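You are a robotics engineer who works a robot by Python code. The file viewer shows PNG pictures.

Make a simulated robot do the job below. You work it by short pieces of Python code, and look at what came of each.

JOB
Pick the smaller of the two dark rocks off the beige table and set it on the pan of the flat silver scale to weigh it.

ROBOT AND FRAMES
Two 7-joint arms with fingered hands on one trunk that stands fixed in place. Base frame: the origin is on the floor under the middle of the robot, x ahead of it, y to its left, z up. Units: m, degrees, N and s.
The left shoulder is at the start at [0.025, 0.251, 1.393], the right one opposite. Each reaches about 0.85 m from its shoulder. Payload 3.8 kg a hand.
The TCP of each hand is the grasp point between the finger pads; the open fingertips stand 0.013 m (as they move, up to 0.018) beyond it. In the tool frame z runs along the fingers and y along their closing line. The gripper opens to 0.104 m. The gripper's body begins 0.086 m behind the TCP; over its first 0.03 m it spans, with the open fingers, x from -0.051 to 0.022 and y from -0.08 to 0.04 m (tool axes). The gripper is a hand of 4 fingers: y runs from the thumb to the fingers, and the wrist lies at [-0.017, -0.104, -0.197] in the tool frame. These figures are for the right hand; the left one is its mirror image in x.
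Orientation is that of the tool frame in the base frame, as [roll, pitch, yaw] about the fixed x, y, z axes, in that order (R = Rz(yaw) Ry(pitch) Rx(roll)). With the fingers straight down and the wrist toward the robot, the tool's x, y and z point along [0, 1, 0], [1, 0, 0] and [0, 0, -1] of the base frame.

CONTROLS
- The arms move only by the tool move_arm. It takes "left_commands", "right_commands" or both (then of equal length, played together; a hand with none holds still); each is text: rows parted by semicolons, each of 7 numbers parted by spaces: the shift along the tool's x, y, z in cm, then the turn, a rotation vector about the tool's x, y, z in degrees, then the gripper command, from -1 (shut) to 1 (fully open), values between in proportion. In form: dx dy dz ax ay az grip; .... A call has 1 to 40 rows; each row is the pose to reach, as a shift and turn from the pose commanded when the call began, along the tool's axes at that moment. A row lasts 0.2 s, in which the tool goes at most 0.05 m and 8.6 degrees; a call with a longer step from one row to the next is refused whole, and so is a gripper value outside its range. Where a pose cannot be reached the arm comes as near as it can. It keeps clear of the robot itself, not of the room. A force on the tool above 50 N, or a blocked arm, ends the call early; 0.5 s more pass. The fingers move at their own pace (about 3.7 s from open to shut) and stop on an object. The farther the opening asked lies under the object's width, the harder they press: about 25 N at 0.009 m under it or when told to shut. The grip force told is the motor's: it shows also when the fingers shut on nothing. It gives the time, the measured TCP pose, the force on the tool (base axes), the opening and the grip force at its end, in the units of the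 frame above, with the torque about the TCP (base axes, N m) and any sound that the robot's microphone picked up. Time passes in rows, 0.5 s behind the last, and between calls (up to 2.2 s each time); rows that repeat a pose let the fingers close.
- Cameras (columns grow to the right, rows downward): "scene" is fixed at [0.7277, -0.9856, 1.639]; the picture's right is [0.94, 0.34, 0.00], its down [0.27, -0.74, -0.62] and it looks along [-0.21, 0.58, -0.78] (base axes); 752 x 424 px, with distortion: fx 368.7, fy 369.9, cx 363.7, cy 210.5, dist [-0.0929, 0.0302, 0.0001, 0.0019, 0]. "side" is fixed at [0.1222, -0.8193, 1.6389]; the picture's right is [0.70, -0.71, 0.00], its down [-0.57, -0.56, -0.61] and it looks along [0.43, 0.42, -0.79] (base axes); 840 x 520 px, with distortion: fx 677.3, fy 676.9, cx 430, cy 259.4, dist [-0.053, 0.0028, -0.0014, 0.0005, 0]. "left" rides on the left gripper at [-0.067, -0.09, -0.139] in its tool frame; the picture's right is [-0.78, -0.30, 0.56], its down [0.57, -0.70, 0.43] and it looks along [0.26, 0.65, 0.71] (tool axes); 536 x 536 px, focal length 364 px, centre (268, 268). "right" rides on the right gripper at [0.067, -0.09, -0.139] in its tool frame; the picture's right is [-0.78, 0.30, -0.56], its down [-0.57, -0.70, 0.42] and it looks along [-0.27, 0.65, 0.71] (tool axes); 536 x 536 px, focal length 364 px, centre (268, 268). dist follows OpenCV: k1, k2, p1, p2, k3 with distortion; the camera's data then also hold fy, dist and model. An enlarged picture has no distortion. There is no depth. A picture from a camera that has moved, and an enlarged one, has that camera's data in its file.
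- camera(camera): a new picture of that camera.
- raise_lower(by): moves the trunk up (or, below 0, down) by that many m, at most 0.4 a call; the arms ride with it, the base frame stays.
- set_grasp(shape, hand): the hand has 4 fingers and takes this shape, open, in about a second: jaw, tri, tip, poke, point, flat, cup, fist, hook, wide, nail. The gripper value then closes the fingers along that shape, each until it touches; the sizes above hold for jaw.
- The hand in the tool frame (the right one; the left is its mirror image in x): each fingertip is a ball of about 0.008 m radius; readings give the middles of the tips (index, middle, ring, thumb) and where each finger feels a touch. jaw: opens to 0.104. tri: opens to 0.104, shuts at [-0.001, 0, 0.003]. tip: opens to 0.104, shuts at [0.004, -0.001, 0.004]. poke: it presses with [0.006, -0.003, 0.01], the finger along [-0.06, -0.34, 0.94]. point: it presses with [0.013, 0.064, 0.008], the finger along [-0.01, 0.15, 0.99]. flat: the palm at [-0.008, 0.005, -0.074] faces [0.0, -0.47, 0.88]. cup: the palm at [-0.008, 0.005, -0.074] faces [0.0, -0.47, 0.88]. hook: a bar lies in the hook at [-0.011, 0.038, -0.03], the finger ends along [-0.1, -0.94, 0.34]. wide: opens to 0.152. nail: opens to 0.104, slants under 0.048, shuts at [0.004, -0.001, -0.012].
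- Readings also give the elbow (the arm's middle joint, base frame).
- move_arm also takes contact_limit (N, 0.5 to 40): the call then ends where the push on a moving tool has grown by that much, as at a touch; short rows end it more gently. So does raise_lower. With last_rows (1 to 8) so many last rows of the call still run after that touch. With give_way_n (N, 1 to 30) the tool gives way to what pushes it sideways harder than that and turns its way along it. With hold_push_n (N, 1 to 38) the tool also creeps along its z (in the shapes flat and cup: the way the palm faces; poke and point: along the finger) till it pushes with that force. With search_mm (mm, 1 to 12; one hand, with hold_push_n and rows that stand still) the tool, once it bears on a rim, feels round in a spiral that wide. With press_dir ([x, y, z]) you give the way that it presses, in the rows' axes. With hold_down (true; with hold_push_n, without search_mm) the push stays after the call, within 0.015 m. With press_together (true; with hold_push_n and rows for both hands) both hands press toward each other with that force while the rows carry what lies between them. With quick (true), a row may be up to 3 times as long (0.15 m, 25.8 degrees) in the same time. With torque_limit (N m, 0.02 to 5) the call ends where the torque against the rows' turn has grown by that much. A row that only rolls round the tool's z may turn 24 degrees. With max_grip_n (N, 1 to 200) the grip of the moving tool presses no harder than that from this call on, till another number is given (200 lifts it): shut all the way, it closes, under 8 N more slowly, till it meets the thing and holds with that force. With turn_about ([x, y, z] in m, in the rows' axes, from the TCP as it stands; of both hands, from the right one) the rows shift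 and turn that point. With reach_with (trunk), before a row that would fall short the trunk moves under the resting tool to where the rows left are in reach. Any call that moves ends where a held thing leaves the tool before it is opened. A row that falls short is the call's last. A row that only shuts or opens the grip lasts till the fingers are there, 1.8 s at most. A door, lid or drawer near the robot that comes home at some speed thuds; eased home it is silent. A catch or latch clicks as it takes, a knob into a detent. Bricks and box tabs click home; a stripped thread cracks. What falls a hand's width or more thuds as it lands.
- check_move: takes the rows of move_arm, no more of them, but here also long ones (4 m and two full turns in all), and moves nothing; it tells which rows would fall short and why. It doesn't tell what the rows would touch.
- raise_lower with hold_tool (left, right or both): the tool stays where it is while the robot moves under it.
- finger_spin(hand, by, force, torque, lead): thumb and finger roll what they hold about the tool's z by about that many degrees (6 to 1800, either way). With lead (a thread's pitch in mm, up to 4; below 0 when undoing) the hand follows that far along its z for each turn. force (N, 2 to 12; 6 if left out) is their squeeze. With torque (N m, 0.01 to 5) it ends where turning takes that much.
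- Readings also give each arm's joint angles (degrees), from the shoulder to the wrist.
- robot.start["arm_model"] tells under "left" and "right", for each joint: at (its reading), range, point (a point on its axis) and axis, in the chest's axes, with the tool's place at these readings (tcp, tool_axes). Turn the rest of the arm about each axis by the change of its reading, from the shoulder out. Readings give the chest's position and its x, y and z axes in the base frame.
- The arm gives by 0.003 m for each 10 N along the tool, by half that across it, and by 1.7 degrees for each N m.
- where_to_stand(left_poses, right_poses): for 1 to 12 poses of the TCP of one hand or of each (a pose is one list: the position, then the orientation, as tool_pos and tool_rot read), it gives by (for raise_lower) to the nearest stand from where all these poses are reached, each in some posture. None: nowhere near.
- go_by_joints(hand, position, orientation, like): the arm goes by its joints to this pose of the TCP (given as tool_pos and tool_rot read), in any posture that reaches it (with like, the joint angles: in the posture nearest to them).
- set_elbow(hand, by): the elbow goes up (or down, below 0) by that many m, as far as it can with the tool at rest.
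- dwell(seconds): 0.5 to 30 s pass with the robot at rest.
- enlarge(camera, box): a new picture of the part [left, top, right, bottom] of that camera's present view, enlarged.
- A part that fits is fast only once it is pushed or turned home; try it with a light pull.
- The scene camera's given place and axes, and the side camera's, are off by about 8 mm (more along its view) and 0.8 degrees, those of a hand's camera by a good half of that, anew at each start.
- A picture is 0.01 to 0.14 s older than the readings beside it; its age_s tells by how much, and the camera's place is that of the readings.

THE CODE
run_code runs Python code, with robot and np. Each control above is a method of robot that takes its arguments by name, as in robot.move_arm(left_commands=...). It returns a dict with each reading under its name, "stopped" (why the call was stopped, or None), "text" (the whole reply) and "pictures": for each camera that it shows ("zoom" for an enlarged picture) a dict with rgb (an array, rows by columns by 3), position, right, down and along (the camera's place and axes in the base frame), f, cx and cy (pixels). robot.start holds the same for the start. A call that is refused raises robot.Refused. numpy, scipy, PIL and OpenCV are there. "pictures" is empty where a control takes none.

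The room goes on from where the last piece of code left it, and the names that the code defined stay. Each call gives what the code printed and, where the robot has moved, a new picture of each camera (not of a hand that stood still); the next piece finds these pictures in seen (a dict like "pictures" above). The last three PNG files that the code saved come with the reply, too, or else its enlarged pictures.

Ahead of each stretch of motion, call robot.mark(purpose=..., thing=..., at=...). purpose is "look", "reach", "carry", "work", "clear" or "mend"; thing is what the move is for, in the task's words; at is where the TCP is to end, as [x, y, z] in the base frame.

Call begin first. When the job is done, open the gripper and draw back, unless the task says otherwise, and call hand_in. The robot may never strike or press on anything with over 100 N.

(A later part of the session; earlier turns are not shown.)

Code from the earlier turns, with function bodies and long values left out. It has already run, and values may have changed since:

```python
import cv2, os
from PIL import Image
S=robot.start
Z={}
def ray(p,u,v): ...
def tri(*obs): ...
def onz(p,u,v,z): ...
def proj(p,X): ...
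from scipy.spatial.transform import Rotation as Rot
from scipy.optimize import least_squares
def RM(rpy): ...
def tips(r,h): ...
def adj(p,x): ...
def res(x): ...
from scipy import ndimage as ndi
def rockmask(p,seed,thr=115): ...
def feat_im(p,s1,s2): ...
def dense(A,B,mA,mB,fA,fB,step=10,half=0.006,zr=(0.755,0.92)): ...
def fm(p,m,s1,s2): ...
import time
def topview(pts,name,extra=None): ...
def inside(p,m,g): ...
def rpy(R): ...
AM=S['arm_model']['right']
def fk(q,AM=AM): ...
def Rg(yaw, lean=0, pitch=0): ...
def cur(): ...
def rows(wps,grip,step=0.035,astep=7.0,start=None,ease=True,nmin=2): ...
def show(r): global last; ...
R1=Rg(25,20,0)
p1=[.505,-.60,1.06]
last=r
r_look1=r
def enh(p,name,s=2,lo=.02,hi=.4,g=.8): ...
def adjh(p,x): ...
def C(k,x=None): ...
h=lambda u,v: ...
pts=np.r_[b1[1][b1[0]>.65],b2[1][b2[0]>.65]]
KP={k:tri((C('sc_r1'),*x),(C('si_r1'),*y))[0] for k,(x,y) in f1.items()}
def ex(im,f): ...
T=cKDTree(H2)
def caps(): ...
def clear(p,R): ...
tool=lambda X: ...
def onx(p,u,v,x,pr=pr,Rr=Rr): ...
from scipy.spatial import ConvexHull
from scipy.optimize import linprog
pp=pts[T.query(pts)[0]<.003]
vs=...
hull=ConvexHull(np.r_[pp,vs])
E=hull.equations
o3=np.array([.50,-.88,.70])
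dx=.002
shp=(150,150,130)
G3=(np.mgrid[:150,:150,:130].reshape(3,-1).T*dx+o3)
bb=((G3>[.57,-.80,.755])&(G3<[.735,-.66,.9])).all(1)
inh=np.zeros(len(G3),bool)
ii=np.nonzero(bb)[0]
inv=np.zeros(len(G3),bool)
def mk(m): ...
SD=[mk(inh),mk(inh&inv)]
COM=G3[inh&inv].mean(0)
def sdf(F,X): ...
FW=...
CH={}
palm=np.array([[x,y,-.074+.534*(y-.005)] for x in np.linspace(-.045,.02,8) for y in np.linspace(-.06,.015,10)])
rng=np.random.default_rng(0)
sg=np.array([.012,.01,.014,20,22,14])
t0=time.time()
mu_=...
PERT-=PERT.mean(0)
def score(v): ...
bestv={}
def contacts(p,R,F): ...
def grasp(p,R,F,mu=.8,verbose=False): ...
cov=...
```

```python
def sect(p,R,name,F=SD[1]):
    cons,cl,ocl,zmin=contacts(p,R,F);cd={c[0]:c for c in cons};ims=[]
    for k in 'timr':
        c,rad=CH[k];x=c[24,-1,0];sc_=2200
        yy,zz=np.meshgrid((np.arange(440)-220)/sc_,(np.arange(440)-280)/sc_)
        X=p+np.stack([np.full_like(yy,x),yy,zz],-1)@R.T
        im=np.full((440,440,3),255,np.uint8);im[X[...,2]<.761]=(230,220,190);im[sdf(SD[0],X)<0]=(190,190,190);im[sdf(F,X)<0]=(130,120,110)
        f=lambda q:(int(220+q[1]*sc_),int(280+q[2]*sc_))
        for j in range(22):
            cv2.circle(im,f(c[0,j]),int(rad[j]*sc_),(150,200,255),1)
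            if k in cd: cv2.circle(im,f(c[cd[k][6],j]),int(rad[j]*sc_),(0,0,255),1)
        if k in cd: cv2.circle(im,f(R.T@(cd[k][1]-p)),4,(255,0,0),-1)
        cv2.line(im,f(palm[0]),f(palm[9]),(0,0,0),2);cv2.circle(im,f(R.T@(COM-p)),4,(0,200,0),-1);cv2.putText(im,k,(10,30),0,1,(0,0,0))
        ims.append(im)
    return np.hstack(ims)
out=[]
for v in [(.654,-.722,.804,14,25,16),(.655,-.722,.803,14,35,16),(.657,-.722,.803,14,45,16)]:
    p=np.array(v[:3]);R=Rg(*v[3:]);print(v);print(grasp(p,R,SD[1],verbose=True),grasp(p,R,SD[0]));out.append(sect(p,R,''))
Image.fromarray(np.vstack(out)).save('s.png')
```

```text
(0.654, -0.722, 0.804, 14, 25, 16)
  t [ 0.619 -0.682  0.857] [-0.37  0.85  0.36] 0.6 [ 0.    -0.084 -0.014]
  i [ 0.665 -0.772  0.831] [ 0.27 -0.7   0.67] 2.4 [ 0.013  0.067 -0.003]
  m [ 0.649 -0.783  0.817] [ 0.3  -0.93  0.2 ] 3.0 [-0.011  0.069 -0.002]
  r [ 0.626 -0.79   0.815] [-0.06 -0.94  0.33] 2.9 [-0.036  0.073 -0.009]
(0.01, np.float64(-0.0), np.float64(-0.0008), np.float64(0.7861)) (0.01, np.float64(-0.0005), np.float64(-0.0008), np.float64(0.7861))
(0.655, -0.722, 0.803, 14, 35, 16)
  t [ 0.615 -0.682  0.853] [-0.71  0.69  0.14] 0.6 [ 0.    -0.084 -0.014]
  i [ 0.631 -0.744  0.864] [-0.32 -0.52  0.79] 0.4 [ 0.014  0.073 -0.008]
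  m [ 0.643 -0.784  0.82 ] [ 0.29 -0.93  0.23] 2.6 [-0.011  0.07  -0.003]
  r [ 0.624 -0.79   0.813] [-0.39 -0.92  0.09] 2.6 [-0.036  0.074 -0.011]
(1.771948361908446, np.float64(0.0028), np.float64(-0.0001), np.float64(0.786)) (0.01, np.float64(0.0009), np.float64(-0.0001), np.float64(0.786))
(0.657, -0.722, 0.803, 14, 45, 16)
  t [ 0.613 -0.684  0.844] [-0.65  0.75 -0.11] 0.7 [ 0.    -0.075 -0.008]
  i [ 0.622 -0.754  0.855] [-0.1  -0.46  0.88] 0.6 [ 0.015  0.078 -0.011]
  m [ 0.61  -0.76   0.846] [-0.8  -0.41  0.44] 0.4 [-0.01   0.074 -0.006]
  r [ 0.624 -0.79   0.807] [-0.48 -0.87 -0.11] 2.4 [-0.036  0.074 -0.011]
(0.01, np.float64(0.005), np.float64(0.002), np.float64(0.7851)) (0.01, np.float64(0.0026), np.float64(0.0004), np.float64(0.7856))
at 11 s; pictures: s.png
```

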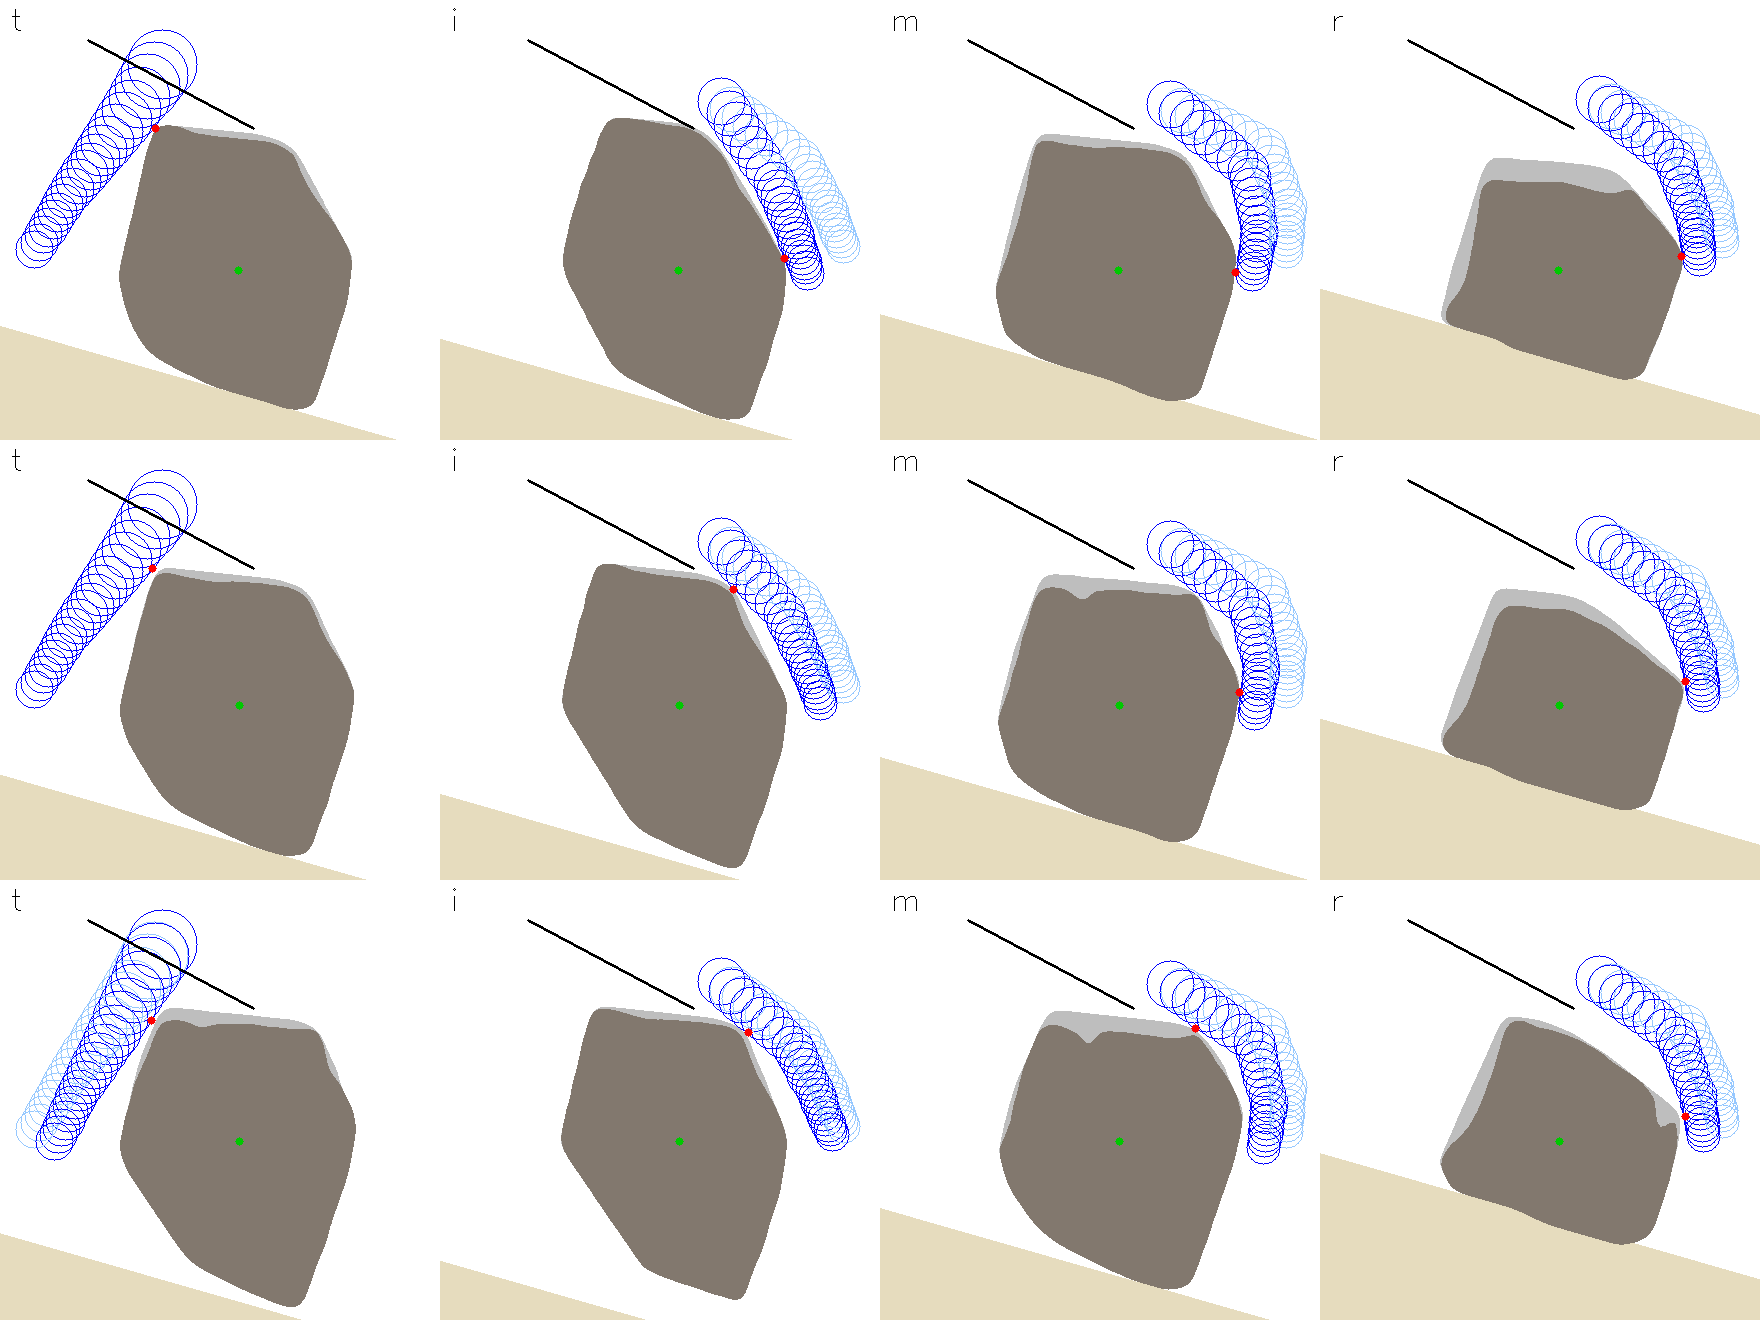

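```python
def grasp(p,R,F,mu=.7,verbose=False):
    cons,cl,ocl,zmin=contacts(p,R,F)
    if verbose:
        for k,x,n,b,j,tp,i in cons: print(' ',k,x.round(3),n.round(2),round(j,1),tp.round(3))
    if min(cl,ocl)<-.001 or zmin<.764 or len(cons)<3: return 0,cl,ocl,zmin
    W=[];Au=np.zeros((len(cons),8*len(cons)+1));An=Au.copy();bu=[];bl=[]
    for m,(k,x,n,b,j,tp,i) in enumerate(cons):
        t1=np.cross(n,[0,0,1.]);t1/=np.linalg.norm(t1);t2=np.cross(n,t1)
        a=np.arange(8)[:,None]*np.pi/4;f=-n+mu*(np.cos(a)*t1+np.sin(a)*t2)
        W+=list(np.c_[f,np.cross(x-COM,f)*20]);An[m,8*m:8*m+8]=1
        Au[m,8*m:8*m+8]=np.cross(x-b,f)@R[:,0]*(-1/.105 if k=='t' else 1/.087)
        bu.append(25 if k=='t' else 10);bl.append(12 if k=='t' else 5)
    W.append([0,0,-1,0,0,0])
    s=linprog(np.r_[np.zeros(len(W)-1),-1],A_ub=np.r_[Au,-Au,An],b_ub=np.r_[bu,-np.array(bl),np.array(bu)*1.25],A_eq=np.array(W).T,b_eq=np.zeros(6))
    return (-s.fun if s.status==0 else 0.01),round(cl,4),round(ocl,4),round(zmin,4)
def score(v,n=6):
    p=v[:3];R=Rg(*v[3:]);w=p+R@[-.017,-.104,-.197]
    if np.linalg.norm(w-[.19,-.25,.92])>.60 or w[2]<.85: return -1
    s0=grasp(p,R,SD[1])
    if s0[0]<=.02 or min(s0[1:3])<.003: return 0
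    return np.mean([s0[0]]+[grasp(p+d,R,SD[i%2])[0] for i,d in enumerate(np.r_[np.eye(3),-np.eye(3)]*.004)])
t0=time.time();fam={}
for yaw,lean,pit in [(-25,30,15),(10,35,22),(10,65,20),(50,0,20),(85,-5,15),(110,-15,5),(135,-30,0),(170,-50,0)]:
    m=np.array([.645,-.725,.822,yaw,lean,pit]);s_=np.array([.009,.009,.012,10,14,12]);cov=np.diag(s_**2)
    for it in range(5):
        Vv=rng.multivariate_normal(m,cov,700 if it==0 else 90);ss=np.array([score(v) for v in Vv]);e=np.argsort(-ss)[:14]
        m=Vv[e].mean(0);cov=np.cov(Vv[e].T)+np.diag((s_*.12)**2)
    fam[yaw,lean]=m;print('==',yaw,lean,round(score(m),1),m.round(4).tolist(),round(time.time()-t0))
    print(grasp(m[:3],Rg(*m[3:]),SD[1],verbose=True),[round(grasp(m[:3],Rg(*m[3:]),F,mu=u)[0],1) for F in SD for u in(.5,1)])
```

```text
== -25 30 22.3 [0.6507, -0.7259, 0.8202, -31.8643, 32.2441, 22.3222] 14
  t [ 0.681 -0.692  0.806] [ 0.68  0.73 -0.03] 2.7 [ 0.    -0.058  0.002]
  i [ 0.617 -0.758  0.852] [-0.11 -0.56  0.82] 2.1 [ 0.013  0.065 -0.002]
  m [ 0.608 -0.763  0.834] [-0.94 -0.33  0.03] 3.0 [-0.011  0.064  0.001]
  r [ 0.596 -0.746  0.817] [-0.88 -0.43  0.2 ] 3.0 [-0.035  0.056  0.002]
(21.67132060705156, np.float64(0.0053), np.float64(0.0137), np.float64(0.7913)) [15.2, 29.2, 12.2, 29.3]
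== 10 35 21.6 [0.6469, -0.7313, 0.8241, 3.6963, 32.8925, 34.0413] 29
  t [ 0.655 -0.675  0.808] [-0.06  0.98 -0.18] 2.4 [ 0.    -0.071 -0.006]
  i [ 0.632 -0.744  0.864] [ 0.01 -0.66  0.75] 1.3 [0.012 0.049 0.006]
  m [ 0.627 -0.775  0.834] [-0.01 -0.7   0.71] 3.0 [-0.011  0.054  0.006]
  r [ 0.614 -0.773  0.826] [-0.84 -0.54  0.06] 3.0 [-0.035  0.05   0.003]
(22.92203458097944, np.float64(0.0149), np.float64(0.0103), np.float64(0.7853)) [0.0, 27.5, 12.2, 27.1]
== 10 65 21.4 [0.6433, -0.7223, 0.8058, 7.8274, 61.8806, 17.474] 40
  t [ 0.651 -0.676  0.8  ] [-0.08  0.98 -0.19] 2.9 [ 0.    -0.056  0.002]
  i [ 0.624 -0.777  0.831] [-0.2  -0.72  0.67] 2.1 [ 0.014  0.072 -0.007]
  m [ 0.624 -0.79   0.811] [-0.35 -0.94  0.02] 3.0 [-0.01   0.077 -0.008]
  r [ 0.617 -0.778  0.786] [-0.3  -0.95  0.01] 2.9 [-0.035  0.063 -0.002]
(19.014462243774865, np.float64(0.014), np.float64(0.0071), np.float64(0.7765)) [17.5, 36.6, 12.7, 27.6]
== 50 0 11.4 [0.6442, -0.7236, 0.8247, 38.4256, 4.3853, 34.0879] 50
  t [ 0.619 -0.688  0.791] [-0.58  0.8  -0.13] 3.0 [ 0.    -0.063 -0.001]
  i [ 0.672 -0.744  0.852] [ 0.44 -0.52  0.73] 2.4 [0.012 0.053 0.005]
  m [ 0.662 -0.762  0.841] [ 0.11 -0.66  0.74] 3.0 [-0.011  0.051  0.007]
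  r [ 0.64  -0.772  0.837] [ 0.04 -0.66  0.75] 3.0 [-0.035  0.045  0.005]
(11.86355781602465, np.float64(0.0089), np.float64(0.0138), np.float64(0.7801)) [1.3, 16.2, 0.2, 17.0]
== 85 -5 13.3 [0.6353, -0.7069, 0.8311, 95.8455, 7.3758, 26.0765] 56
  t [ 0.582 -0.711  0.812] [-1.   -0.01 -0.09] 2.7 [ 0.    -0.067 -0.003]
  i [ 0.66  -0.698  0.88 ] [ 0.67 -0.05  0.74] 1.3 [ 0.013  0.064 -0.001]
  m [ 0.687 -0.719  0.852] [0.8  0.49 0.35] 3.0 [-0.011  0.062  0.003]
  r [ 0.689 -0.735  0.845] [ 0.35 -0.48  0.8 ] 3.0 [-0.035  0.058  0.001]
(14.625065635287156, np.float64(0.0277), np.float64(0.017), np.float64(0.796)) [2.0, 20.5, 6.6, 20.7]
== 110 -15 12.6 [0.643, -0.7158, 0.8253, 118.4294, -36.1787, 12.2908] 63
  t [ 0.596 -0.747  0.817] [-0.88 -0.43  0.19] 2.9 [ 0.    -0.066 -0.003]
  i [ 0.658 -0.68   0.841] [0.59 0.76 0.25] 1.6 [0.012 0.05  0.006]
  m [ 0.685 -0.703  0.833] [0.65 0.7  0.29] 3.0 [-0.011  0.05   0.007]
  r [ 0.689 -0.72   0.848] [0.79 0.5  0.36] 3.0 [-0.035  0.047  0.004]
(11.564054532614675, np.float64(0.0144), np.float64(0.0122), np.float64(0.8072)) [6.6, 21.6, 1.3, 24.4]
== 135 -30 21.4 [0.636, -0.7213, 0.8268, 152.6599, -50.3758, -7.2431] 71
  t [ 0.61  -0.768  0.831] [-0.83 -0.55  0.11] 3.0 [ 0.    -0.061  0.   ]
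  i [ 0.658 -0.674  0.815] [ 0.18  0.98 -0.01] 2.7 [0.012 0.061 0.001]
  m [ 0.67  -0.687  0.826] [0.66 0.72 0.22] 3.0 [-0.011  0.055  0.006]
  r [ 0.677 -0.7    0.845] [0.73 0.63 0.28] 3.0 [-0.035  0.046  0.004]
(22.678155766117925, np.float64(0.0201), np.float64(0.0201), np.float64(0.8035)) [10.9, 34.5, 13.5, 35.7]
== 170 -50 26.7 [0.6371, -0.7258, 0.8158, 165.5748, -56.3598, -21.0863] 79
  t [ 0.613 -0.772  0.827] [-0.82 -0.56  0.12] 3.0 [ 0.    -0.061  0.   ]
  i [ 0.654 -0.676  0.801] [ 0.16  0.96 -0.25] 2.4 [ 0.013  0.064 -0.001]
  m [ 0.673 -0.685  0.811] [0.57 0.82 0.04] 3.0 [-0.011  0.061  0.003]
  r [ 0.676 -0.695  0.833] [0.75 0.63 0.21] 2.9 [-0.035  0.05   0.003]
(27.901610190978477, np.float64(0.0107), np.float64(0.0151), np.float64(0.7849)) [5.9, 38.5, 12.1, 40.5]
at 11 s; pictures: none, as the robot has not moved
```

```python
SG=np.stack([np.concatenate([F[...,None],np.stack(np.gradient(F,dx),-1)],-1) for F in SD]).astype(np.float32)
SG[...,1:]/=np.linalg.norm(SG[...,1:],axis=-1,keepdims=True)+1e-9
SGf=SG.reshape(-1,4)
sel=[3,5,7,9,11,13,15,18,21]
CC=np.stack([CH[k][0][:,sel] for k in 'timr']);RAD=np.concatenate([CH[k][1][sel] for k in 'timr']);NC=CC.shape[1]
feet=np.array([[.6,-.745,.761],[.64,-.69,.761],[.70,-.755,.761],[.655,-.778,.761]])-COM
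def cr(a,b): return np.stack([a[...,1]*b[...,2]-a[...,2]*b[...,1],a[...,2]*b[...,0]-a[...,0]*b[...,2],a[...,0]*b[...,1]-a[...,1]*b[...,0]],-1)
def sim(Pp,Rs,mass,mu,mod,steps=520,Fg=22):
    N=len(Pp);dt=.002;u=np.zeros((N,4));ok=np.ones(N,bool)
    for n in range(N):
        cons,cl,ocl,zm=contacts(Pp[n],Rs[n],SD[mod[n]]);u[n]=NC-2
        for c in cons: u[n,'timr'.index(c[0])]=min(max(c[6]-.5,0),NC-2)
        ok[n]=min(cl,ocl)>-.001 and zm>.765
    u0=u.copy();x=np.tile(COM,(N,1));Q=np.tile(np.eye(3),(N,1,1));v=np.zeros((N,3));w=np.zeros((N,3));I=.4*mass*.06**2
    ft=np.zeros((N,40,3));dl=np.zeros(N);kf=np.array([3,1,1,1.]);MU=np.c_[np.tile(mu[:,None],(1,36)),np.full((N,4),.6)];ar=np.arange(4)[None]
    RT=Rs.transpose(0,2,1);Xo=None;K=6000.
    for s in range(steps):
        lift=np.clip((s-170)/200,0,1);lift=.03*(1-np.cos(np.pi*lift))/2
        i=np.clip(u.astype(int),0,NC-2);fr=(u-i)[...,None,None];c0=CC[ar,i];dc=CC[ar,i+1]-c0
        X=(c0+fr*dc).reshape(N,36,3)@RT+Pp[:,None]+[0,0,lift];Jc=dc.reshape(N,36,3)@RT/.00115
        if Xo is None: Xo=X
        L=(X-x[:,None])@Q+COM;gi=np.clip(np.rint((L-o3)/dx).astype(int),0,np.array(shp)-1)
        q=SGf[((mod[:,None]*150+gi[...,0])*150+gi[...,1])*130+gi[...,2]]
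        d=q[...,0]+(q[...,1:]*(L-o3-gi*dx)).sum(-1)-RAD;n=-q[...,1:]@Q.transpose(0,2,1)
        rf=feet@Q.transpose(0,2,1)
        r=np.concatenate([X+n*RAD[:,None]-x[:,None],rf],1);n=np.concatenate([n,np.broadcast_to([0,0,1.],(N,4,3))],1);d=np.c_[d,rf[...,2]+x[:,2:]-.7616]
        vr=v[:,None]+cr(w[:,None],r);vr[:,:36]-=(X-Xo)/dt;Xo=X
        fn=np.maximum(-d,0)*K
        ft-=K*vr*dt;ft-=n*(ft*n).sum(-1,keepdims=True);ft*=np.minimum(1,MU*fn/(np.sqrt((ft*ft).sum(-1))+1e-9))[...,None]
        f=ft+fn[...,None]*n
        v=(v+dt*(f.sum(1)/mass[:,None]+[0,0,-9.81]))*.95;w=(w+dt*cr(r,f).sum(1)/I[:,None])*.92
        x+=v*dt;Q=Rot.from_rotvec(w*dt).as_matrix()@Q
        Fq=(f[:,:36]*Jc).sum(-1).reshape(N,4,9).sum(-1)
        dl=np.clip(dl+np.clip((Fg-Fq.sum(1)/2)*.02,-.15,.15),0,18)
        u=np.clip(u+(kf*(u0+dl[:,None]-u)-Fq)*.025,0,NC-1.01)
    drop=.03-(x[:,2]-COM[2]);ang=np.degrees(Rot.from_matrix(Q).magnitude())
    return drop,ang,ok
def evalv(Vv,nr=8,seed=0,mr=(1.2,2.3),ur=(.7,1.1)):
    g_=np.random.default_rng(seed);dp=g_.normal(0,.0028,(nr//2,3));dp=np.r_[dp,-dp];ms=g_.permutation(np.linspace(*mr,nr));us=g_.permutation(np.linspace(*ur,nr));n=len(Vv)
    Pp=(Vv[:,None,:3]+dp).reshape(-1,3);Rs=np.repeat(np.array([Rg(*v[3:]) for v in Vv]),nr,0)
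    drop,ang,ok=sim(Pp,Rs,np.tile(ms,n),np.tile(us,n),np.tile(np.arange(nr)%2,n))
    return (ok*np.exp(-np.abs(drop)/.012-ang/25)).reshape(n,nr),drop.reshape(n,nr),ang.reshape(n,nr)
Vv=np.array(list(fam.values())+list(bestv.values()));t0=time.time()
s,dr,an=evalv(Vv,16);print(time.time()-t0,os.cpu_count())
for v,a,b,c in zip(Vv,s,dr,an): print(v.round(3).tolist(),a.mean().round(2),(b<.012).mean(),np.median(c).round(1))
```

```text
2.2517740726470947 2
[0.651, -0.726, 0.82, -31.864, 32.244, 22.322] 0.68 0.9375 2.2
[0.647, -0.731, 0.824, 3.696, 32.892, 34.041] 0.67 1.0 2.4
[0.643, -0.722, 0.806, 7.827, 61.881, 17.474] 0.58 0.9375 3.3
[0.644, -0.724, 0.825, 38.426, 4.385, 34.088] 0.24 0.5 7.7
[0.635, -0.707, 0.831, 95.846, 7.376, 26.076] 0.32 0.4375 3.7
[0.643, -0.716, 0.825, 118.429, -36.179, 12.291] 0.38 0.5625 5.1
[0.636, -0.721, 0.827, 152.66, -50.376, -7.243] 0.64 0.875 2.1
[0.637, -0.726, 0.816, 165.575, -56.36, -21.086] 0.69 1.0 2.3
[0.647, -0.719, 0.819, 12.791, 15.0, 29.773] 0.25 0.375 9.6
[0.647, -0.714, 0.814, 4.197, 28.0, 25.176] 0.63 1.0 2.3
[0.645, -0.721, 0.809, 11.853, 37.999, 27.941] 0.69 1.0 2.1
[0.648, -0.719, 0.808, 14.359, 47.999, 25.537] 0.72 1.0 1.6
[0.626, -0.725, 0.798, 19.172, 24.999, 10.001] 0.28 0.5625 13.4
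[0.64, -0.719, 0.813, 1.743, 25.0, 20.0] 0.49 0.75 4.5
[0.642, -0.722, 0.8, 12.501, 34.999, 10.0] 0.4 1.0 9.5
[0.644, -0.727, 0.802, 13.227, 35.001, 18.0] 0.57 1.0 4.3
[0.649, -0.723, 0.806, 8.442, 44.999, 9.999] 0.54 1.0 5.1
[0.649, -0.728, 0.804, 10.559, 45.0, 18.0] 0.65 1.0 3.4
[0.643, -0.724, 0.808, 10.574, 59.999, 10.001] 0.67 1.0 3.6
[0.654, -0.727, 0.813, 7.117, 60.0, 18.0] 0.75 1.0 2.3
at 11 s; pictures: none, as the robot has not moved
```

```python
m=np.array([.649,-.724,.81,8,52,22]);s_=np.array([.005,.004,.005,9,10,6]);cov=np.diag(s_**2)
for it in range(6):
    Vv=rng.multivariate_normal(m,cov,80);ss=evalv(Vv,16,seed=it,ur=(.55,1.0))[0].mean(1);e=np.argsort(-ss)[:16]
    m=Vv[e].mean(0);cov=np.cov(Vv[e].T)+np.diag((s_*.15)**2);print(ss[e].mean().round(2),m.round(4).tolist(),np.sqrt(np.diag(cov)).round(3).tolist())
vg=m;pg=m[:3];RG=Rg(*m[3:])
print(grasp(pg,RG,SD[1],verbose=True));print(RG.round(2),'wrist',pg+RG@[-.017,-.104,-.197],'cam',pg+RG@[.067,-.09,-.139])
Image.fromarray(sect(pg,RG,'')).save('s.png')
```

```text
0.64 [0.6478, -0.7255, 0.8101, 14.1748, 58.54, 22.7097] [0.003, 0.003, 0.004, 5.526, 7.223, 5.847]
0.74 [0.6484, -0.7275, 0.8097, 13.1979, 59.4179, 24.3856] [0.002, 0.002, 0.002, 4.573, 3.841, 4.812]
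0.74 [0.6513, -0.7272, 0.8106, 13.9234, 59.5364, 26.48] [0.002, 0.002, 0.002, 3.215, 3.739, 4.793]
0.72 [0.651, -0.7277, 0.8112, 15.6337, 60.2173, 28.2813] [0.002, 0.001, 0.002, 2.766, 3.292, 2.356]
0.73 [0.6522, -0.7275, 0.8111, 15.6157, 61.7579, 29.2153] [0.002, 0.001, 0.002, 2.994, 2.914, 2.68]
0.74 [0.6539, -0.7273, 0.8115, 14.7978, 62.8598, 29.3527] [0.001, 0.001, 0.001, 2.995, 3.386, 2.667]
  t [ 0.651 -0.676  0.806] [-0.1   0.99 -0.06] 2.3 [ 0.    -0.064 -0.001]
  i [ 0.613 -0.761  0.848] [-0.42 -0.76  0.49] 1.1 [ 0.014  0.072 -0.007]
  m [ 0.628 -0.789  0.817] [ 0.05 -0.88  0.47] 2.9 [-0.01   0.072 -0.004]
  r [ 0.625 -0.788  0.8  ] [-0.56 -0.72 -0.4 ] 3.0 [-0.036  0.067 -0.005]
(23.05443504820358, np.float64(0.0062), np.float64(0.0092), np.float64(0.7887))
[[ 0.44 -0.2   0.88]
 [ 0.12 -0.95 -0.28]
 [ 0.89  0.22 -0.4 ]] wrist [ 0.49472261 -0.57575535  0.85147366] cam [ 0.57973915 -0.59532379  0.90629396]
at 11 s; pictures: s.png
```

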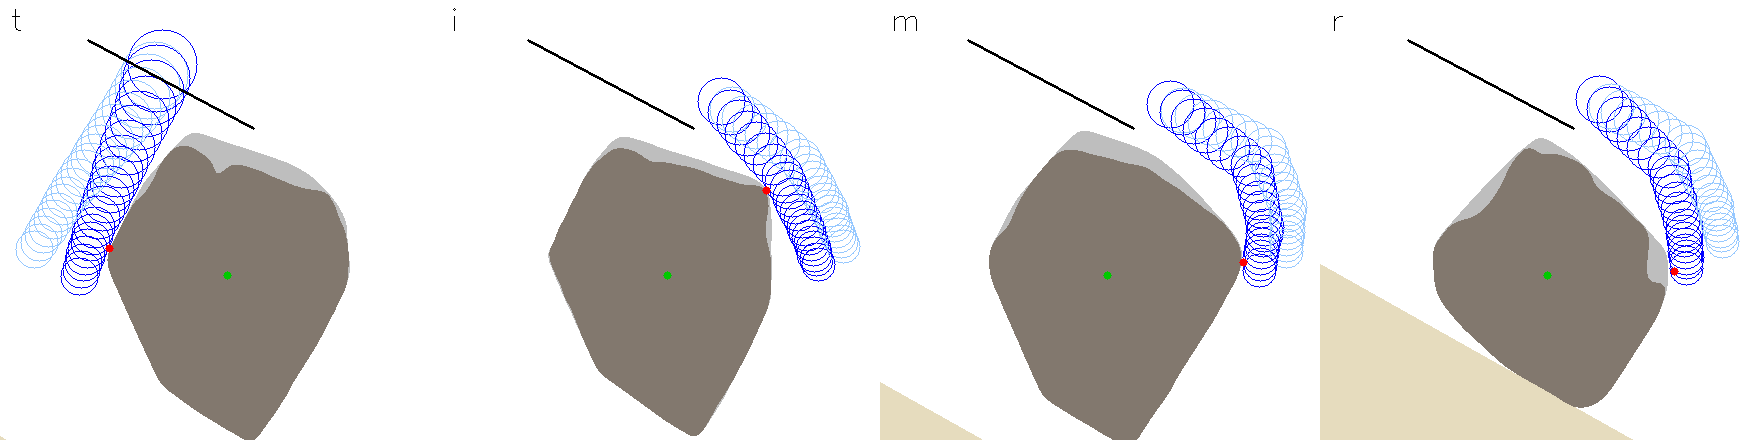

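```python
cand=np.array([[.651,-.727,.810,13,55,22],[.651,-.727,.809,14,55,24],[.650,-.726,.809,13,54,22],[.649,-.727,.808,14,55,23],[.652,-.727,.811,12,56,23],list(vg)])
s,dr,an=evalv(cand,60,seed=11,ur=(.55,1.0))
for v,a,b,c in zip(cand,s,dr,an): print(v.round(3).tolist(),a.mean().round(2),(b<.012).mean(),np.median(c).round(1))
pg=np.array([.6505,-.727,.809]);RG=Rg(13.5,55,23)
print(RG.round(2),'wrist',pg+RG@[-.017,-.104,-.197])
ppre=pg-RG[:,2]*.085+[0,0,.008]
for t in np.linspace(0,1,9): print(np.round(contacts(ppre+(pg-ppre)*t,RG,SD[0])[1:],4))
print(ppre)
ck=robot.check_move(right_commands=rows([(ppre,RG),(pg,RG),(pg+[0,0,.06],RG),([.645,-.49,.87],Rg(35,55,23)),([.645,-.49,.83],Rg(35,55,23))],1,step=.04));print(ck['text'],list(ck))
```

```text
[0.651, -0.727, 0.81, 13.0, 55.0, 22.0] 0.7 0.9833333333333333 2.3
[0.651, -0.727, 0.809, 14.0, 55.0, 24.0] 0.72 0.9666666666666667 2.2
[0.65, -0.726, 0.809, 13.0, 54.0, 22.0] 0.72 0.9666666666666667 2.2
[0.649, -0.727, 0.808, 14.0, 55.0, 23.0] 0.72 0.9833333333333333 2.1
[0.652, -0.727, 0.811, 12.0, 56.0, 23.0] 0.72 0.9666666666666667 2.2
[0.654, -0.727, 0.812, 14.798, 62.86, 29.353] 0.75 0.9666666666666667 2.1
[[ 0.56 -0.1   0.82]
 [ 0.13 -0.97 -0.2 ]
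 [ 0.82  0.22 -0.53]] wrist [ 0.48862816 -0.58824796  0.87577858]
[0.0935 0.059  0.8285]
[0.0857 0.052  0.8219]
[0.0749 0.0442 0.8152]
[0.064  0.0375 0.8089]
[0.0531 0.0316 0.8053]
[0.0423 0.0255 0.8019]
[0.0317 0.02   0.7986]
[0.0211 0.0149 0.7928]
[0.0105 0.0083 0.7867]
[ 0.58042483 -0.70966769  0.86187829]
every row is in reach
right fingertips at the last pose, as now bent (base frame): [[0.66, -0.565, 0.868], [0.649, -0.575, 0.846], [0.634, -0.583, 0.826], [0.609, -0.414, 0.817]] ['stopped', 'text', 'every row is in reach', 'right fingertips at the last pose, as now bent (base frame)', 'pictures']
at 11 s; pictures: scene, side
```

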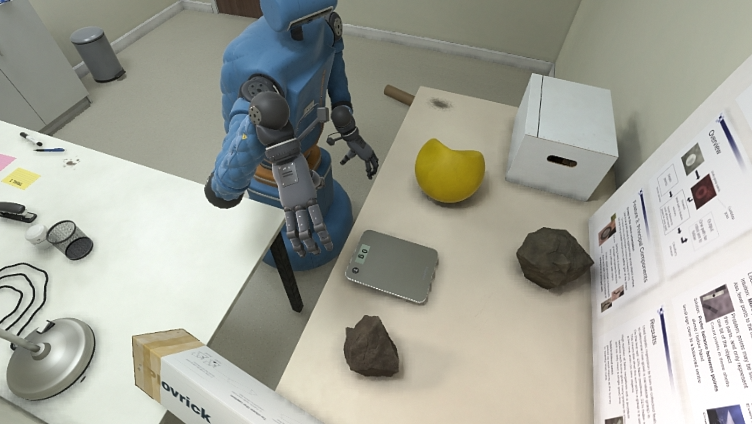

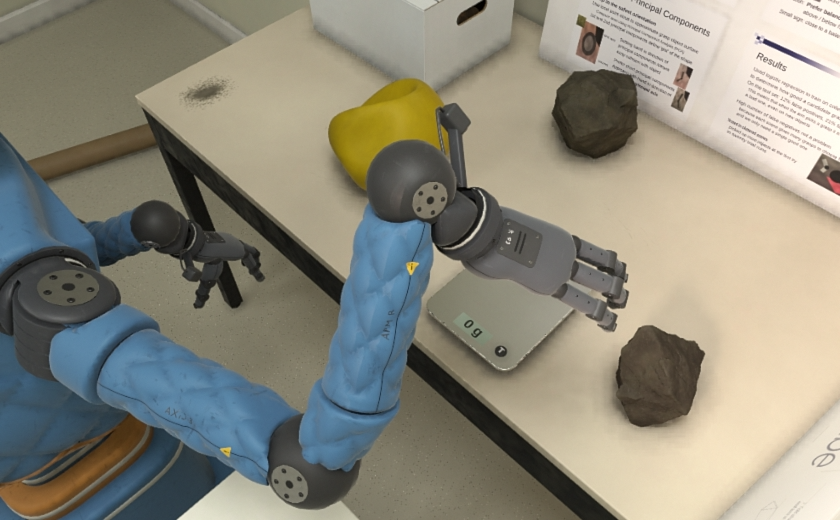

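```python
lo,hi=np.array(AM['range']).T
def track(rd,wps,n=30):
    q=np.array(rd['right_joint angles'],float);cp=np.array(rd['chest position']);CR=np.array(rd['chest axes']).T
    def F(q):
        p,R,pt=fk(q);return cp+CR@p,CR@R,cp+pt@CR.T
    p0,R0,_=F(q);out=[]
    for p1_,R1_ in wps:
        rv=Rot.from_matrix(R1_@R0.T).as_rotvec()
        for t in np.linspace(0,1,n+1)[1:]:
            pt_=p0+(np.array(p1_)-p0)*t;Rt=Rot.from_rotvec(rv*t).as_matrix()@R0
            for _ in range(2):
                p,R,pts_=F(q);Jm=np.zeros((6,7))
                for j in range(7):
                    qq=q.copy();qq[j]+=.01;a,b,_2=F(qq);Jm[:,j]=np.r_[a-p,Rot.from_matrix(b@R.T).as_rotvec()]/.01
                q=q+np.linalg.pinv(Jm)@np.r_[pt_-p,Rot.from_matrix(Rt@R.T).as_rotvec()]
        p0,R0,pts_=F(q);print(q.round(),'elbow',pts_[3].round(3),'wrist',pts_[5].round(3))
track(S,[(p1,R1)]);print(r_look1['right_joint angles'],r_look1['right_elbow'])
track(last,[(ppre,RG),(pg,RG),(pg+[0,0,.06],RG),([.645,-.49,.87],Rg(35,55,23)),([.645,-.49,.83],Rg(35,55,23)),([.57,-.5,.9],Rg(35,55,23))])
```

```text
[ 12.  48.   6.  88.  23. -70.  68.] elbow [ 0.095 -0.492  1.187] wrist [ 0.386 -0.541  1.239]
[10.4, 47.3, 7.2, 90.1, 21.8, -70.6, 67.9] [0.0921, -0.487, 1.1854]
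[ 24.  40.  30. 100.  -0. -60.  89.] elbow [ 0.182 -0.469  0.777] wrist [ 0.419 -0.571  0.928]
[ 37.  38.  21.  79.  -9. -47.  92.] elbow [ 0.237 -0.455  0.785] wrist [ 0.489 -0.588  0.876]
[ 41.  41.  20.  83.  -5. -55.  89.] elbow [ 0.247 -0.47   0.806] wrist [ 0.489 -0.588  0.936]
[ 28.  32.  13. 118.   1. -68.  87.] elbow [ 0.209 -0.428  0.752] wrist [ 0.444 -0.42   0.937]
[ 24.  30.  13. 115.  -2. -62.  88.] elbow [ 0.19  -0.416  0.738] wrist [ 0.444 -0.42   0.897]
[ 18.  36.  25. 132.  10. -75.  86.] elbow [ 0.158 -0.45   0.755] wrist [ 0.369 -0.43   0.967]
at 11 s; pictures: none, as the robot has not moved
```

```python
def elbowed(rd,by):
    q0=np.array(rd['right_joint angles'],float);CR=np.array(rd['chest axes']).T;p0,R0,pt0=fk(q0)
    def f(q):
        p,R,pt=fk(q);return np.r_[p-p0,Rot.from_matrix(R@R0.T).as_rotvec(),(CR@(pt[3]-pt0[3]))[2]-by]
    s=least_squares(f,q0,xtol=1e-12,ftol=1e-12,gtol=1e-14);d=dict(rd);d['right_joint angles']=s.x;print('by',by,s.x.round(),s.cost);return d
for by in [.1,.15,.2]:
    track(elbowed(last,by),[(ppre,RG),(pg,RG),(pg+[0,0,.06],RG),([.645,-.49,.87],Rg(35,55,23)),([.645,-.49,.83],Rg(35,55,23)),([.57,-.5,.9],Rg(35,55,23))],n=15)
```

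```text
by 0.1 [ 214.   77. -167.   98.   77.  -90.   76.] 1.0845256486068507e-30
[ 205.  141. -149.  100.   -1.  -60.   87.] elbow [ 0.186 -0.464  0.774] wrist [ 0.419 -0.571  0.928]
[ 217.  143. -158.   79.   -9.  -47.   91.] elbow [ 0.24  -0.451  0.783] wrist [ 0.489 -0.588  0.876]
[ 221.  140. -159.   83.   -5.  -55.   87.] elbow [ 0.25  -0.466  0.804] wrist [ 0.489 -0.588  0.936]
[ 209.  149. -166.  118.    1.  -68.   85.] elbow [ 0.212 -0.421  0.748] wrist [ 0.444 -0.42   0.937]
[ 204.  152. -166.  115.   -2.  -62.   86.] elbow [ 0.193 -0.409  0.735] wrist [ 0.444 -0.42   0.897]
[ 199.  146. -155.  132.   10.  -75.   84.] elbow [ 0.162 -0.443  0.751] wrist [ 0.369 -0.43   0.967]
by 0.15 [ 217.   65. -181.   98.   87.  -78.   77.] 1.2253664731737308e-30
[ 234.   86. -235.  100.    9.  -55.  159.] elbow [ 0.134 -0.574  1.018] wrist [ 0.419 -0.571  0.928]
[ 237.  104. -234.   79.    3.  -49.  151.] elbow [ 0.2   -0.558  0.945] wrist [ 0.489 -0.588  0.876]
[ 242.  100. -232.   83.   11.  -52.  142.] elbow [ 0.193 -0.563  0.965] wrist [ 0.489 -0.588  0.936]
[ 239.   99. -233.  118.    6.  -64.  146.] elbow [ 0.184 -0.565  0.967] wrist [ 0.444 -0.42   0.937]
[ 236.  101. -236.  115.   -0.  -63.  151.] elbow [ 0.187 -0.562  0.954] wrist [ 0.444 -0.42   0.897]
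[ 237.   81. -234.  132.    9.  -63.  156.] elbow [ 0.116 -0.572  1.039] wrist [ 0.369 -0.43   0.967]
by 0.2 [ 35. 126. -11.  98.  97. -65.  77.] 1.0773507987542326e-29
[ 42.  95. -45. 100.   9. -55. 160.] elbow [ 0.136 -0.573  1.024] wrist [ 0.419 -0.571  0.928]
[ 49.  74. -42.  79.   2. -50. 147.] elbow [ 0.197 -0.556  0.932] wrist [ 0.489 -0.588  0.876]
[ 54.  78. -41.  83.  10. -53. 139.] elbow [ 0.192 -0.561  0.954] wrist [ 0.489 -0.588  0.936]
[ 50.  80. -43. 118.   6. -65. 144.] elbow [ 0.183 -0.564  0.956] wrist [ 0.444 -0.42   0.937]
[ 46.  78. -45. 115.  -0. -63. 148.] elbow [ 0.184 -0.561  0.942] wrist [ 0.444 -0.42   0.897]
[ 46. 101. -45. 132.   8. -62. 159.] elbow [ 0.119 -0.571  1.051] wrist [ 0.369 -0.43   0.967]
at 11 s; pictures: none, as the robot has not moved
```

```python
p2=np.array([.552,-.69,.955])
track(last,[(p2,RG)],n=15)
r=robot.move_arm(right_commands=rows([(p2,RG)],1,astep=6));show(r)
```

```text
[ 26.  48.  33. 110.   7. -76.  87.] elbow [ 0.183 -0.501  0.812] wrist [ 0.391 -0.551  1.022]
stopped None
clock 13.2
right_tool_pos [0.549, -0.6898, 0.9518]
right_tool_rot [157.0, -54.8, 13.7]
right_wrist_force [0.3, 0.4, 0.5]
right_moment [0.02, 0.0, 0.01]
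right_width 0.1514
right_finger_force 0.0
right_fingertips [[0.0153, 0.0833, -0.0152], [-0.0098, 0.0847, -0.0129], [-0.0373, 0.0831, -0.0175], [-0.0003, -0.0842, -0.0137]]
right_joint angles [25.9, 47.6, 33.7, 111.3, 7.0, -76.4, 86.6]
right_elbow [0.1817, -0.5011, 0.8074]
left_tool_pos [0.3659, -0.0703, 0.6464]
left_elbow [0.2032, 0.178, 0.7026]
chest position [0.1047, -0.0027, 1.0113]
chest axes [[0.9632, 0.0005, -0.2689], [0.0, 1.0, 0.0019], [0.2689, -0.0019, 0.9632]]
trunk travel left (down, up) [-0.163, 0.593]
+ right joints allow a turn about the tool's z of [60.0, -360.0]
at 13 s; pictures: scene, right, side
```

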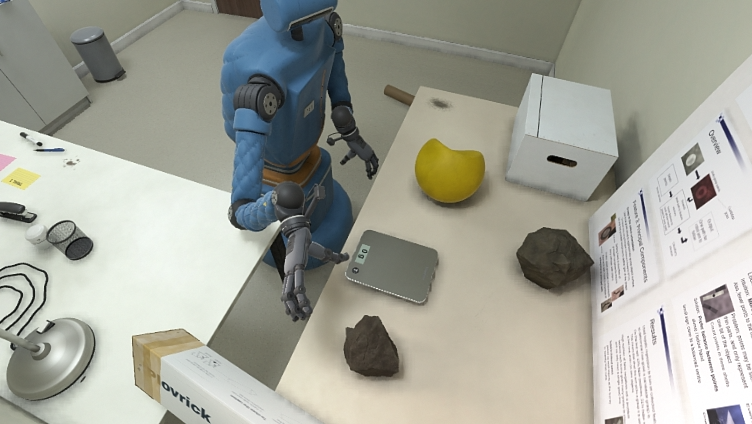

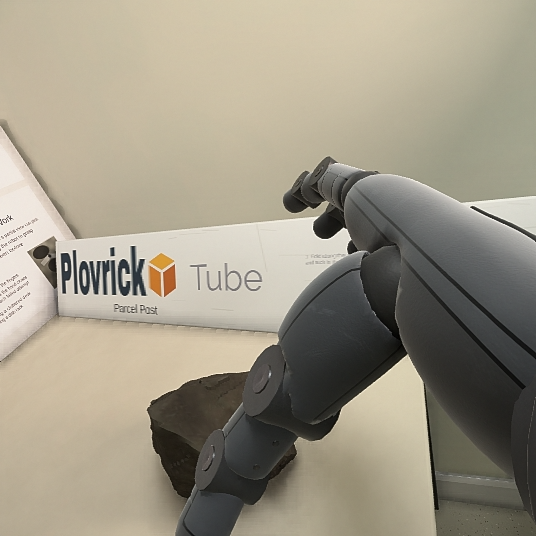

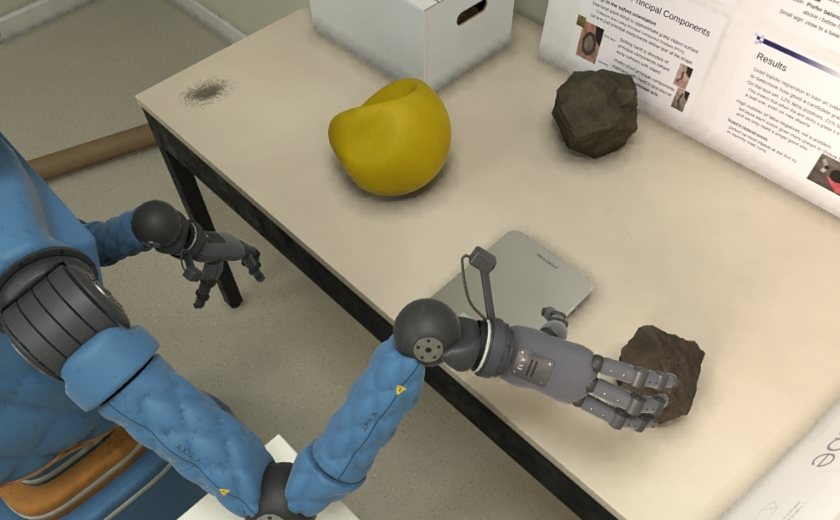

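```python
def elbowed(rd,by):
    q=np.array(rd['right_joint angles'],float);CR=np.array(rd['chest axes']).T;p0,R0,pt0=fk(q)
    for b in np.linspace(0,by,25):
        def f(q):
            p,R,pt=fk(q);return np.r_[p-p0,Rot.from_matrix(R@R0.T).as_rotvec(),(CR@(pt[3]-pt0[3]))[2]-b]
        for _ in range(2):
            f0=f(q);Jm=np.array([(f(q+e*.01)-f0)/.01 for e in np.eye(7)]).T;q=q-np.linalg.solve(Jm,f0)
    d=dict(rd);d['right_joint angles']=q;print('by',by,q.round());return d
for by in [.11,.14]:
    track(elbowed(last,by),[(ppre,RG),(pg,RG),(pg+[0,0,.06],RG),([.645,-.49,.87],Rg(25,55,23)),([.645,-.49,.83],Rg(25,55,23)),([.57,-.5,.9],Rg(25,55,23))],n=15)
def overlay(cam,c,hw,name,rock=True):
    key={'scene':'sc','side':'si','right':'r'}[cam];u,v=proj(seen[cam],c)[0]
    Z[key+'_t']=robot.enlarge(camera=cam,box=[int(u-hw),int(v-hw*.7),int(u+hw),min(int(v+hw*.7),seen[cam]['rgb'].shape[0])])['pictures']['zoom'];p=C(key+'_t')
    im=(np.clip(p['rgb']/255*1.4,0,1)**.8*255).astype(np.uint8)
    for X in tips(last,'right'):
        q=proj(p,X)[0];cv2.circle(im,(int(q[0]),int(q[1])),int(.008*p['f']/((X-p['position'])@p['along'])),(255,0,0),1)
    if rock:
        for q in proj(p,vs[[0,1,2,3,12,13,14,15,16]]): cv2.circle(im,(int(q[0]),int(q[1])),3,(0,255,0),1)
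    Image.fromarray(im).save(name)
overlay('scene',[.58,-.71,.9],70,'a.png');overlay('side',[.56,-.70,.93],100,'b.png');overlay('right',[.65,-.73,.81],110,'c.png')
```

```text
by 0.11 [ -8.  71.  42. 111.  17. -70. 118.]
[ -5.  74.  21. 100.   7. -58. 134.] elbow [ 0.12  -0.563  0.922] wrist [ 0.419 -0.571  0.928]
[ 33.  65. -13.  79.  -1. -50. 132.] elbow [ 0.194 -0.539  0.879] wrist [ 0.489 -0.588  0.876]
[ 37.  69. -12.  83.   6. -54. 126.] elbow [ 0.194 -0.549  0.905] wrist [ 0.489 -0.588  0.936]
[ 36.  61. -19. 118.  -2. -81. 129.] elbow [ 0.206 -0.529  0.865] wrist [ 0.459 -0.386  0.937]
[ 32.  60. -20. 116.  -6. -77. 133.] elbow [ 0.198 -0.524  0.852] wrist [ 0.459 -0.386  0.897]
[  4.  80.   8. 133.   8. -82. 142.] elbow [ 0.141 -0.569  0.951] wrist [ 0.384 -0.396  0.967]
by 0.14 [-24.  75.  52. 111.  19. -68. 125.]
[-27.  83.  34. 100.   8. -57. 147.] elbow [ 0.123 -0.573  0.972] wrist [ 0.419 -0.571  0.928]
[-48. 109.  27.  79.   9. -47. 181.] elbow [ 0.24  -0.551  1.037] wrist [ 0.489 -0.588  0.876]
[-34. 105.  25.  83.  15. -48. 166.] elbow [ 0.214 -0.558  1.05 ] wrist [ 0.489 -0.588  0.936]
[-35. 113.  29. 118.  13. -76. 174.] elbow [ 0.245 -0.543  1.075] wrist [ 0.459 -0.386  0.937]
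[-42. 115.  28. 116.   9. -76. 181.] elbow [ 0.263 -0.536  1.065] wrist [ 0.459 -0.386  0.897]
[-19.  88.  26. 133.  10. -81. 151.] elbow [ 0.145 -0.573  0.994] wrist [ 0.384 -0.396  0.967]
at 13 s; pictures: a.png, b.png, c.png
```

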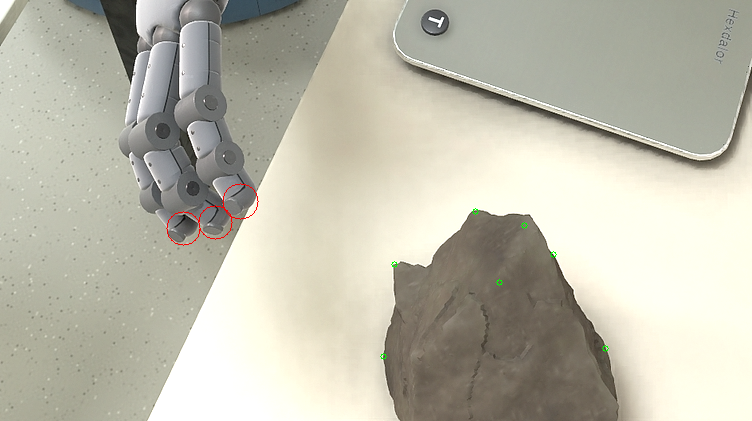

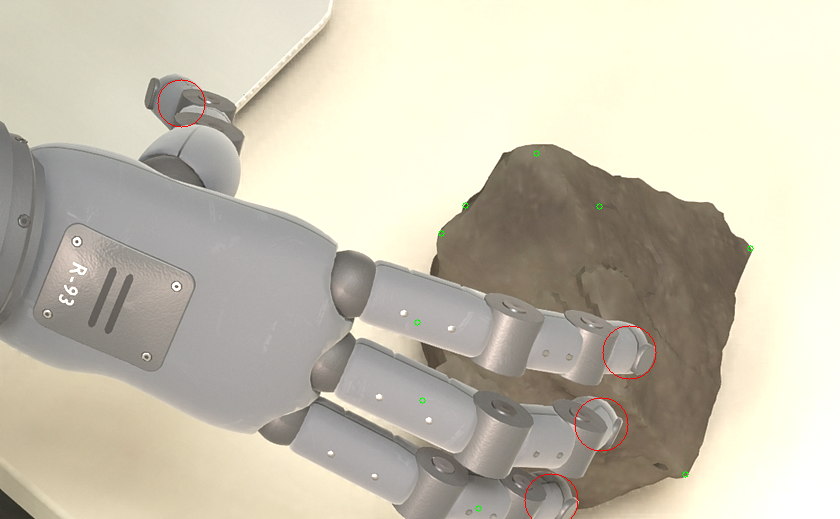

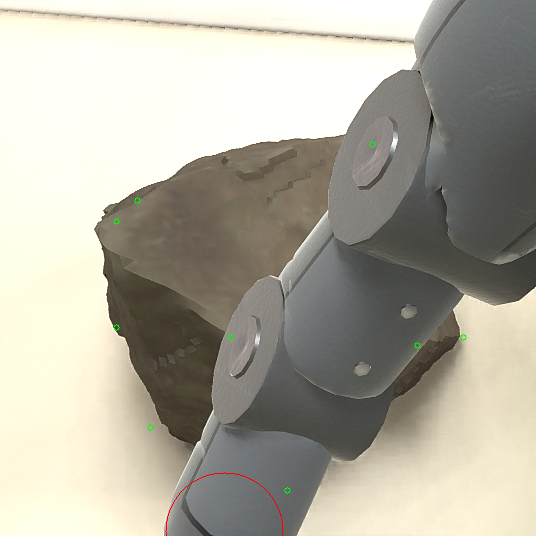

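```python
robot.mark(purpose='reach',thing='the smaller dark rock',at=[float(v) for v in pg])
r=robot.set_elbow(hand='right',by=.10);show(r)
assert r['right_elbow'][2]>.88
track(last,[(ppre,RG),(pg,RG)],n=15)
pa=pg-RG[:,2]*.08+[0,0,.016];pb=pg-RG[:,2]*.025+[0,0,.002]
r=robot.move_arm(right_commands=rows([(pa,RG),(pb,RG)],1,step=.025));show(r)
assert r['stopped'] is None and r['right_elbow'][2]>.81
r=robot.move_arm(right_commands=rows([(pg,RG)],1,step=.006,ease=False),contact_limit=4);show(r)
```

```text
stopped None
clock 14.6
right_tool_pos [0.5506, -0.6898, 0.9515]
right_tool_rot [157.0, -54.8, 13.7]
right_wrist_force [0.5, 0.3, -0.4]
right_moment [0.0, -0.02, -0.02]
right_width 0.1514
right_finger_force 0.2
right_fingertips [[0.0153, 0.0833, -0.0152], [-0.0098, 0.0847, -0.0129], [-0.0373, 0.0831, -0.0175], [-0.0003, -0.0842, -0.0137]]
right_joint angles [-4.7, 69.7, 39.5, 111.1, 16.4, -70.3, 115.9]
right_elbow [0.1082, -0.5573, 0.9095]
left_tool_pos [0.3658, -0.0702, 0.6464]
left_elbow [0.1992, 0.1795, 0.7048]
chest position [0.1022, -0.0018, 1.0118]
chest axes [[0.9635, 0.0006, -0.2678], [-0.0001, 1.0, 0.002], [0.2678, -0.0019, 0.9635]]
trunk travel left (down, up) [-0.163, 0.593]
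[  1.  70.  19. 100.   6. -58. 130.] elbow [ 0.121 -0.557  0.905] wrist [ 0.419 -0.571  0.928]
[ 33.  62.  -9.  78.  -2. -49. 128.] elbow [ 0.196 -0.532  0.868] wrist [ 0.489 -0.588  0.876]
stopped None
clock 16.6
right_tool_pos [0.6309, -0.7212, 0.8289]
right_tool_rot [157.4, -55.1, 13.2]
right_wrist_force [0.3, -0.5, -0.2]
right_moment [-0.01, 0.05, 0.0]
right_width 0.1514
right_finger_force 0.1
right_fingertips [[0.0153, 0.0833, -0.0152], [-0.0098, 0.0847, -0.0129], [-0.0373, 0.0831, -0.0175], [-0.0003, -0.0842, -0.0137]]
right_joint angles [25.3, 68.5, -6.4, 86.9, 1.8, -53.5, 132.4]
right_elbow [0.1719, -0.5507, 0.893]
left_tool_pos [0.3642, -0.0706, 0.6464]
left_elbow [0.2024, 0.1799, 0.7026]
chest position [0.1021, -0.0026, 1.0128]
chest axes [[0.9635, 0.0005, -0.2677], [0.0, 1.0, 0.0021], [0.2677, -0.0021, 0.9635]]
trunk travel left (down, up) [-0.163, 0.593]
+ right joints allow a turn about the tool's z of [140.0, -50.0]
stopped None
clock 18.1
right_tool_pos [0.6488, -0.7266, 0.8084]
right_tool_rot [157.0, -55.1, 13.5]
right_wrist_force [-0.3, 0.6, -0.3]
right_moment [-0.01, -0.01, -0.02]
right_width 0.1514
right_finger_force 0.1
right_fingertips [[0.0153, 0.0833, -0.0152], [-0.0098, 0.0847, -0.0129], [-0.0373, 0.0831, -0.0175], [-0.0003, -0.0842, -0.0137]]
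right_joint angles [32.1, 63.3, -10.0, 79.8, -2.0, -49.8, 130.0]
right_elbow [0.1904, -0.5313, 0.8747]
left_tool_pos [0.3653, -0.0711, 0.6453]
left_elbow [0.2024, 0.1799, 0.7026]
chest position [0.102, -0.0025, 1.0129]
chest axes [[0.9636, 0.0005, -0.2675], [0.0, 1.0, 0.0021], [0.2675, -0.002, 0.9635]]
trunk travel left (down, up) [-0.163, 0.593]
+ right joints allow a turn about the tool's z of [120.0, -50.0]
at 18 s; pictures: scene, right, side
```

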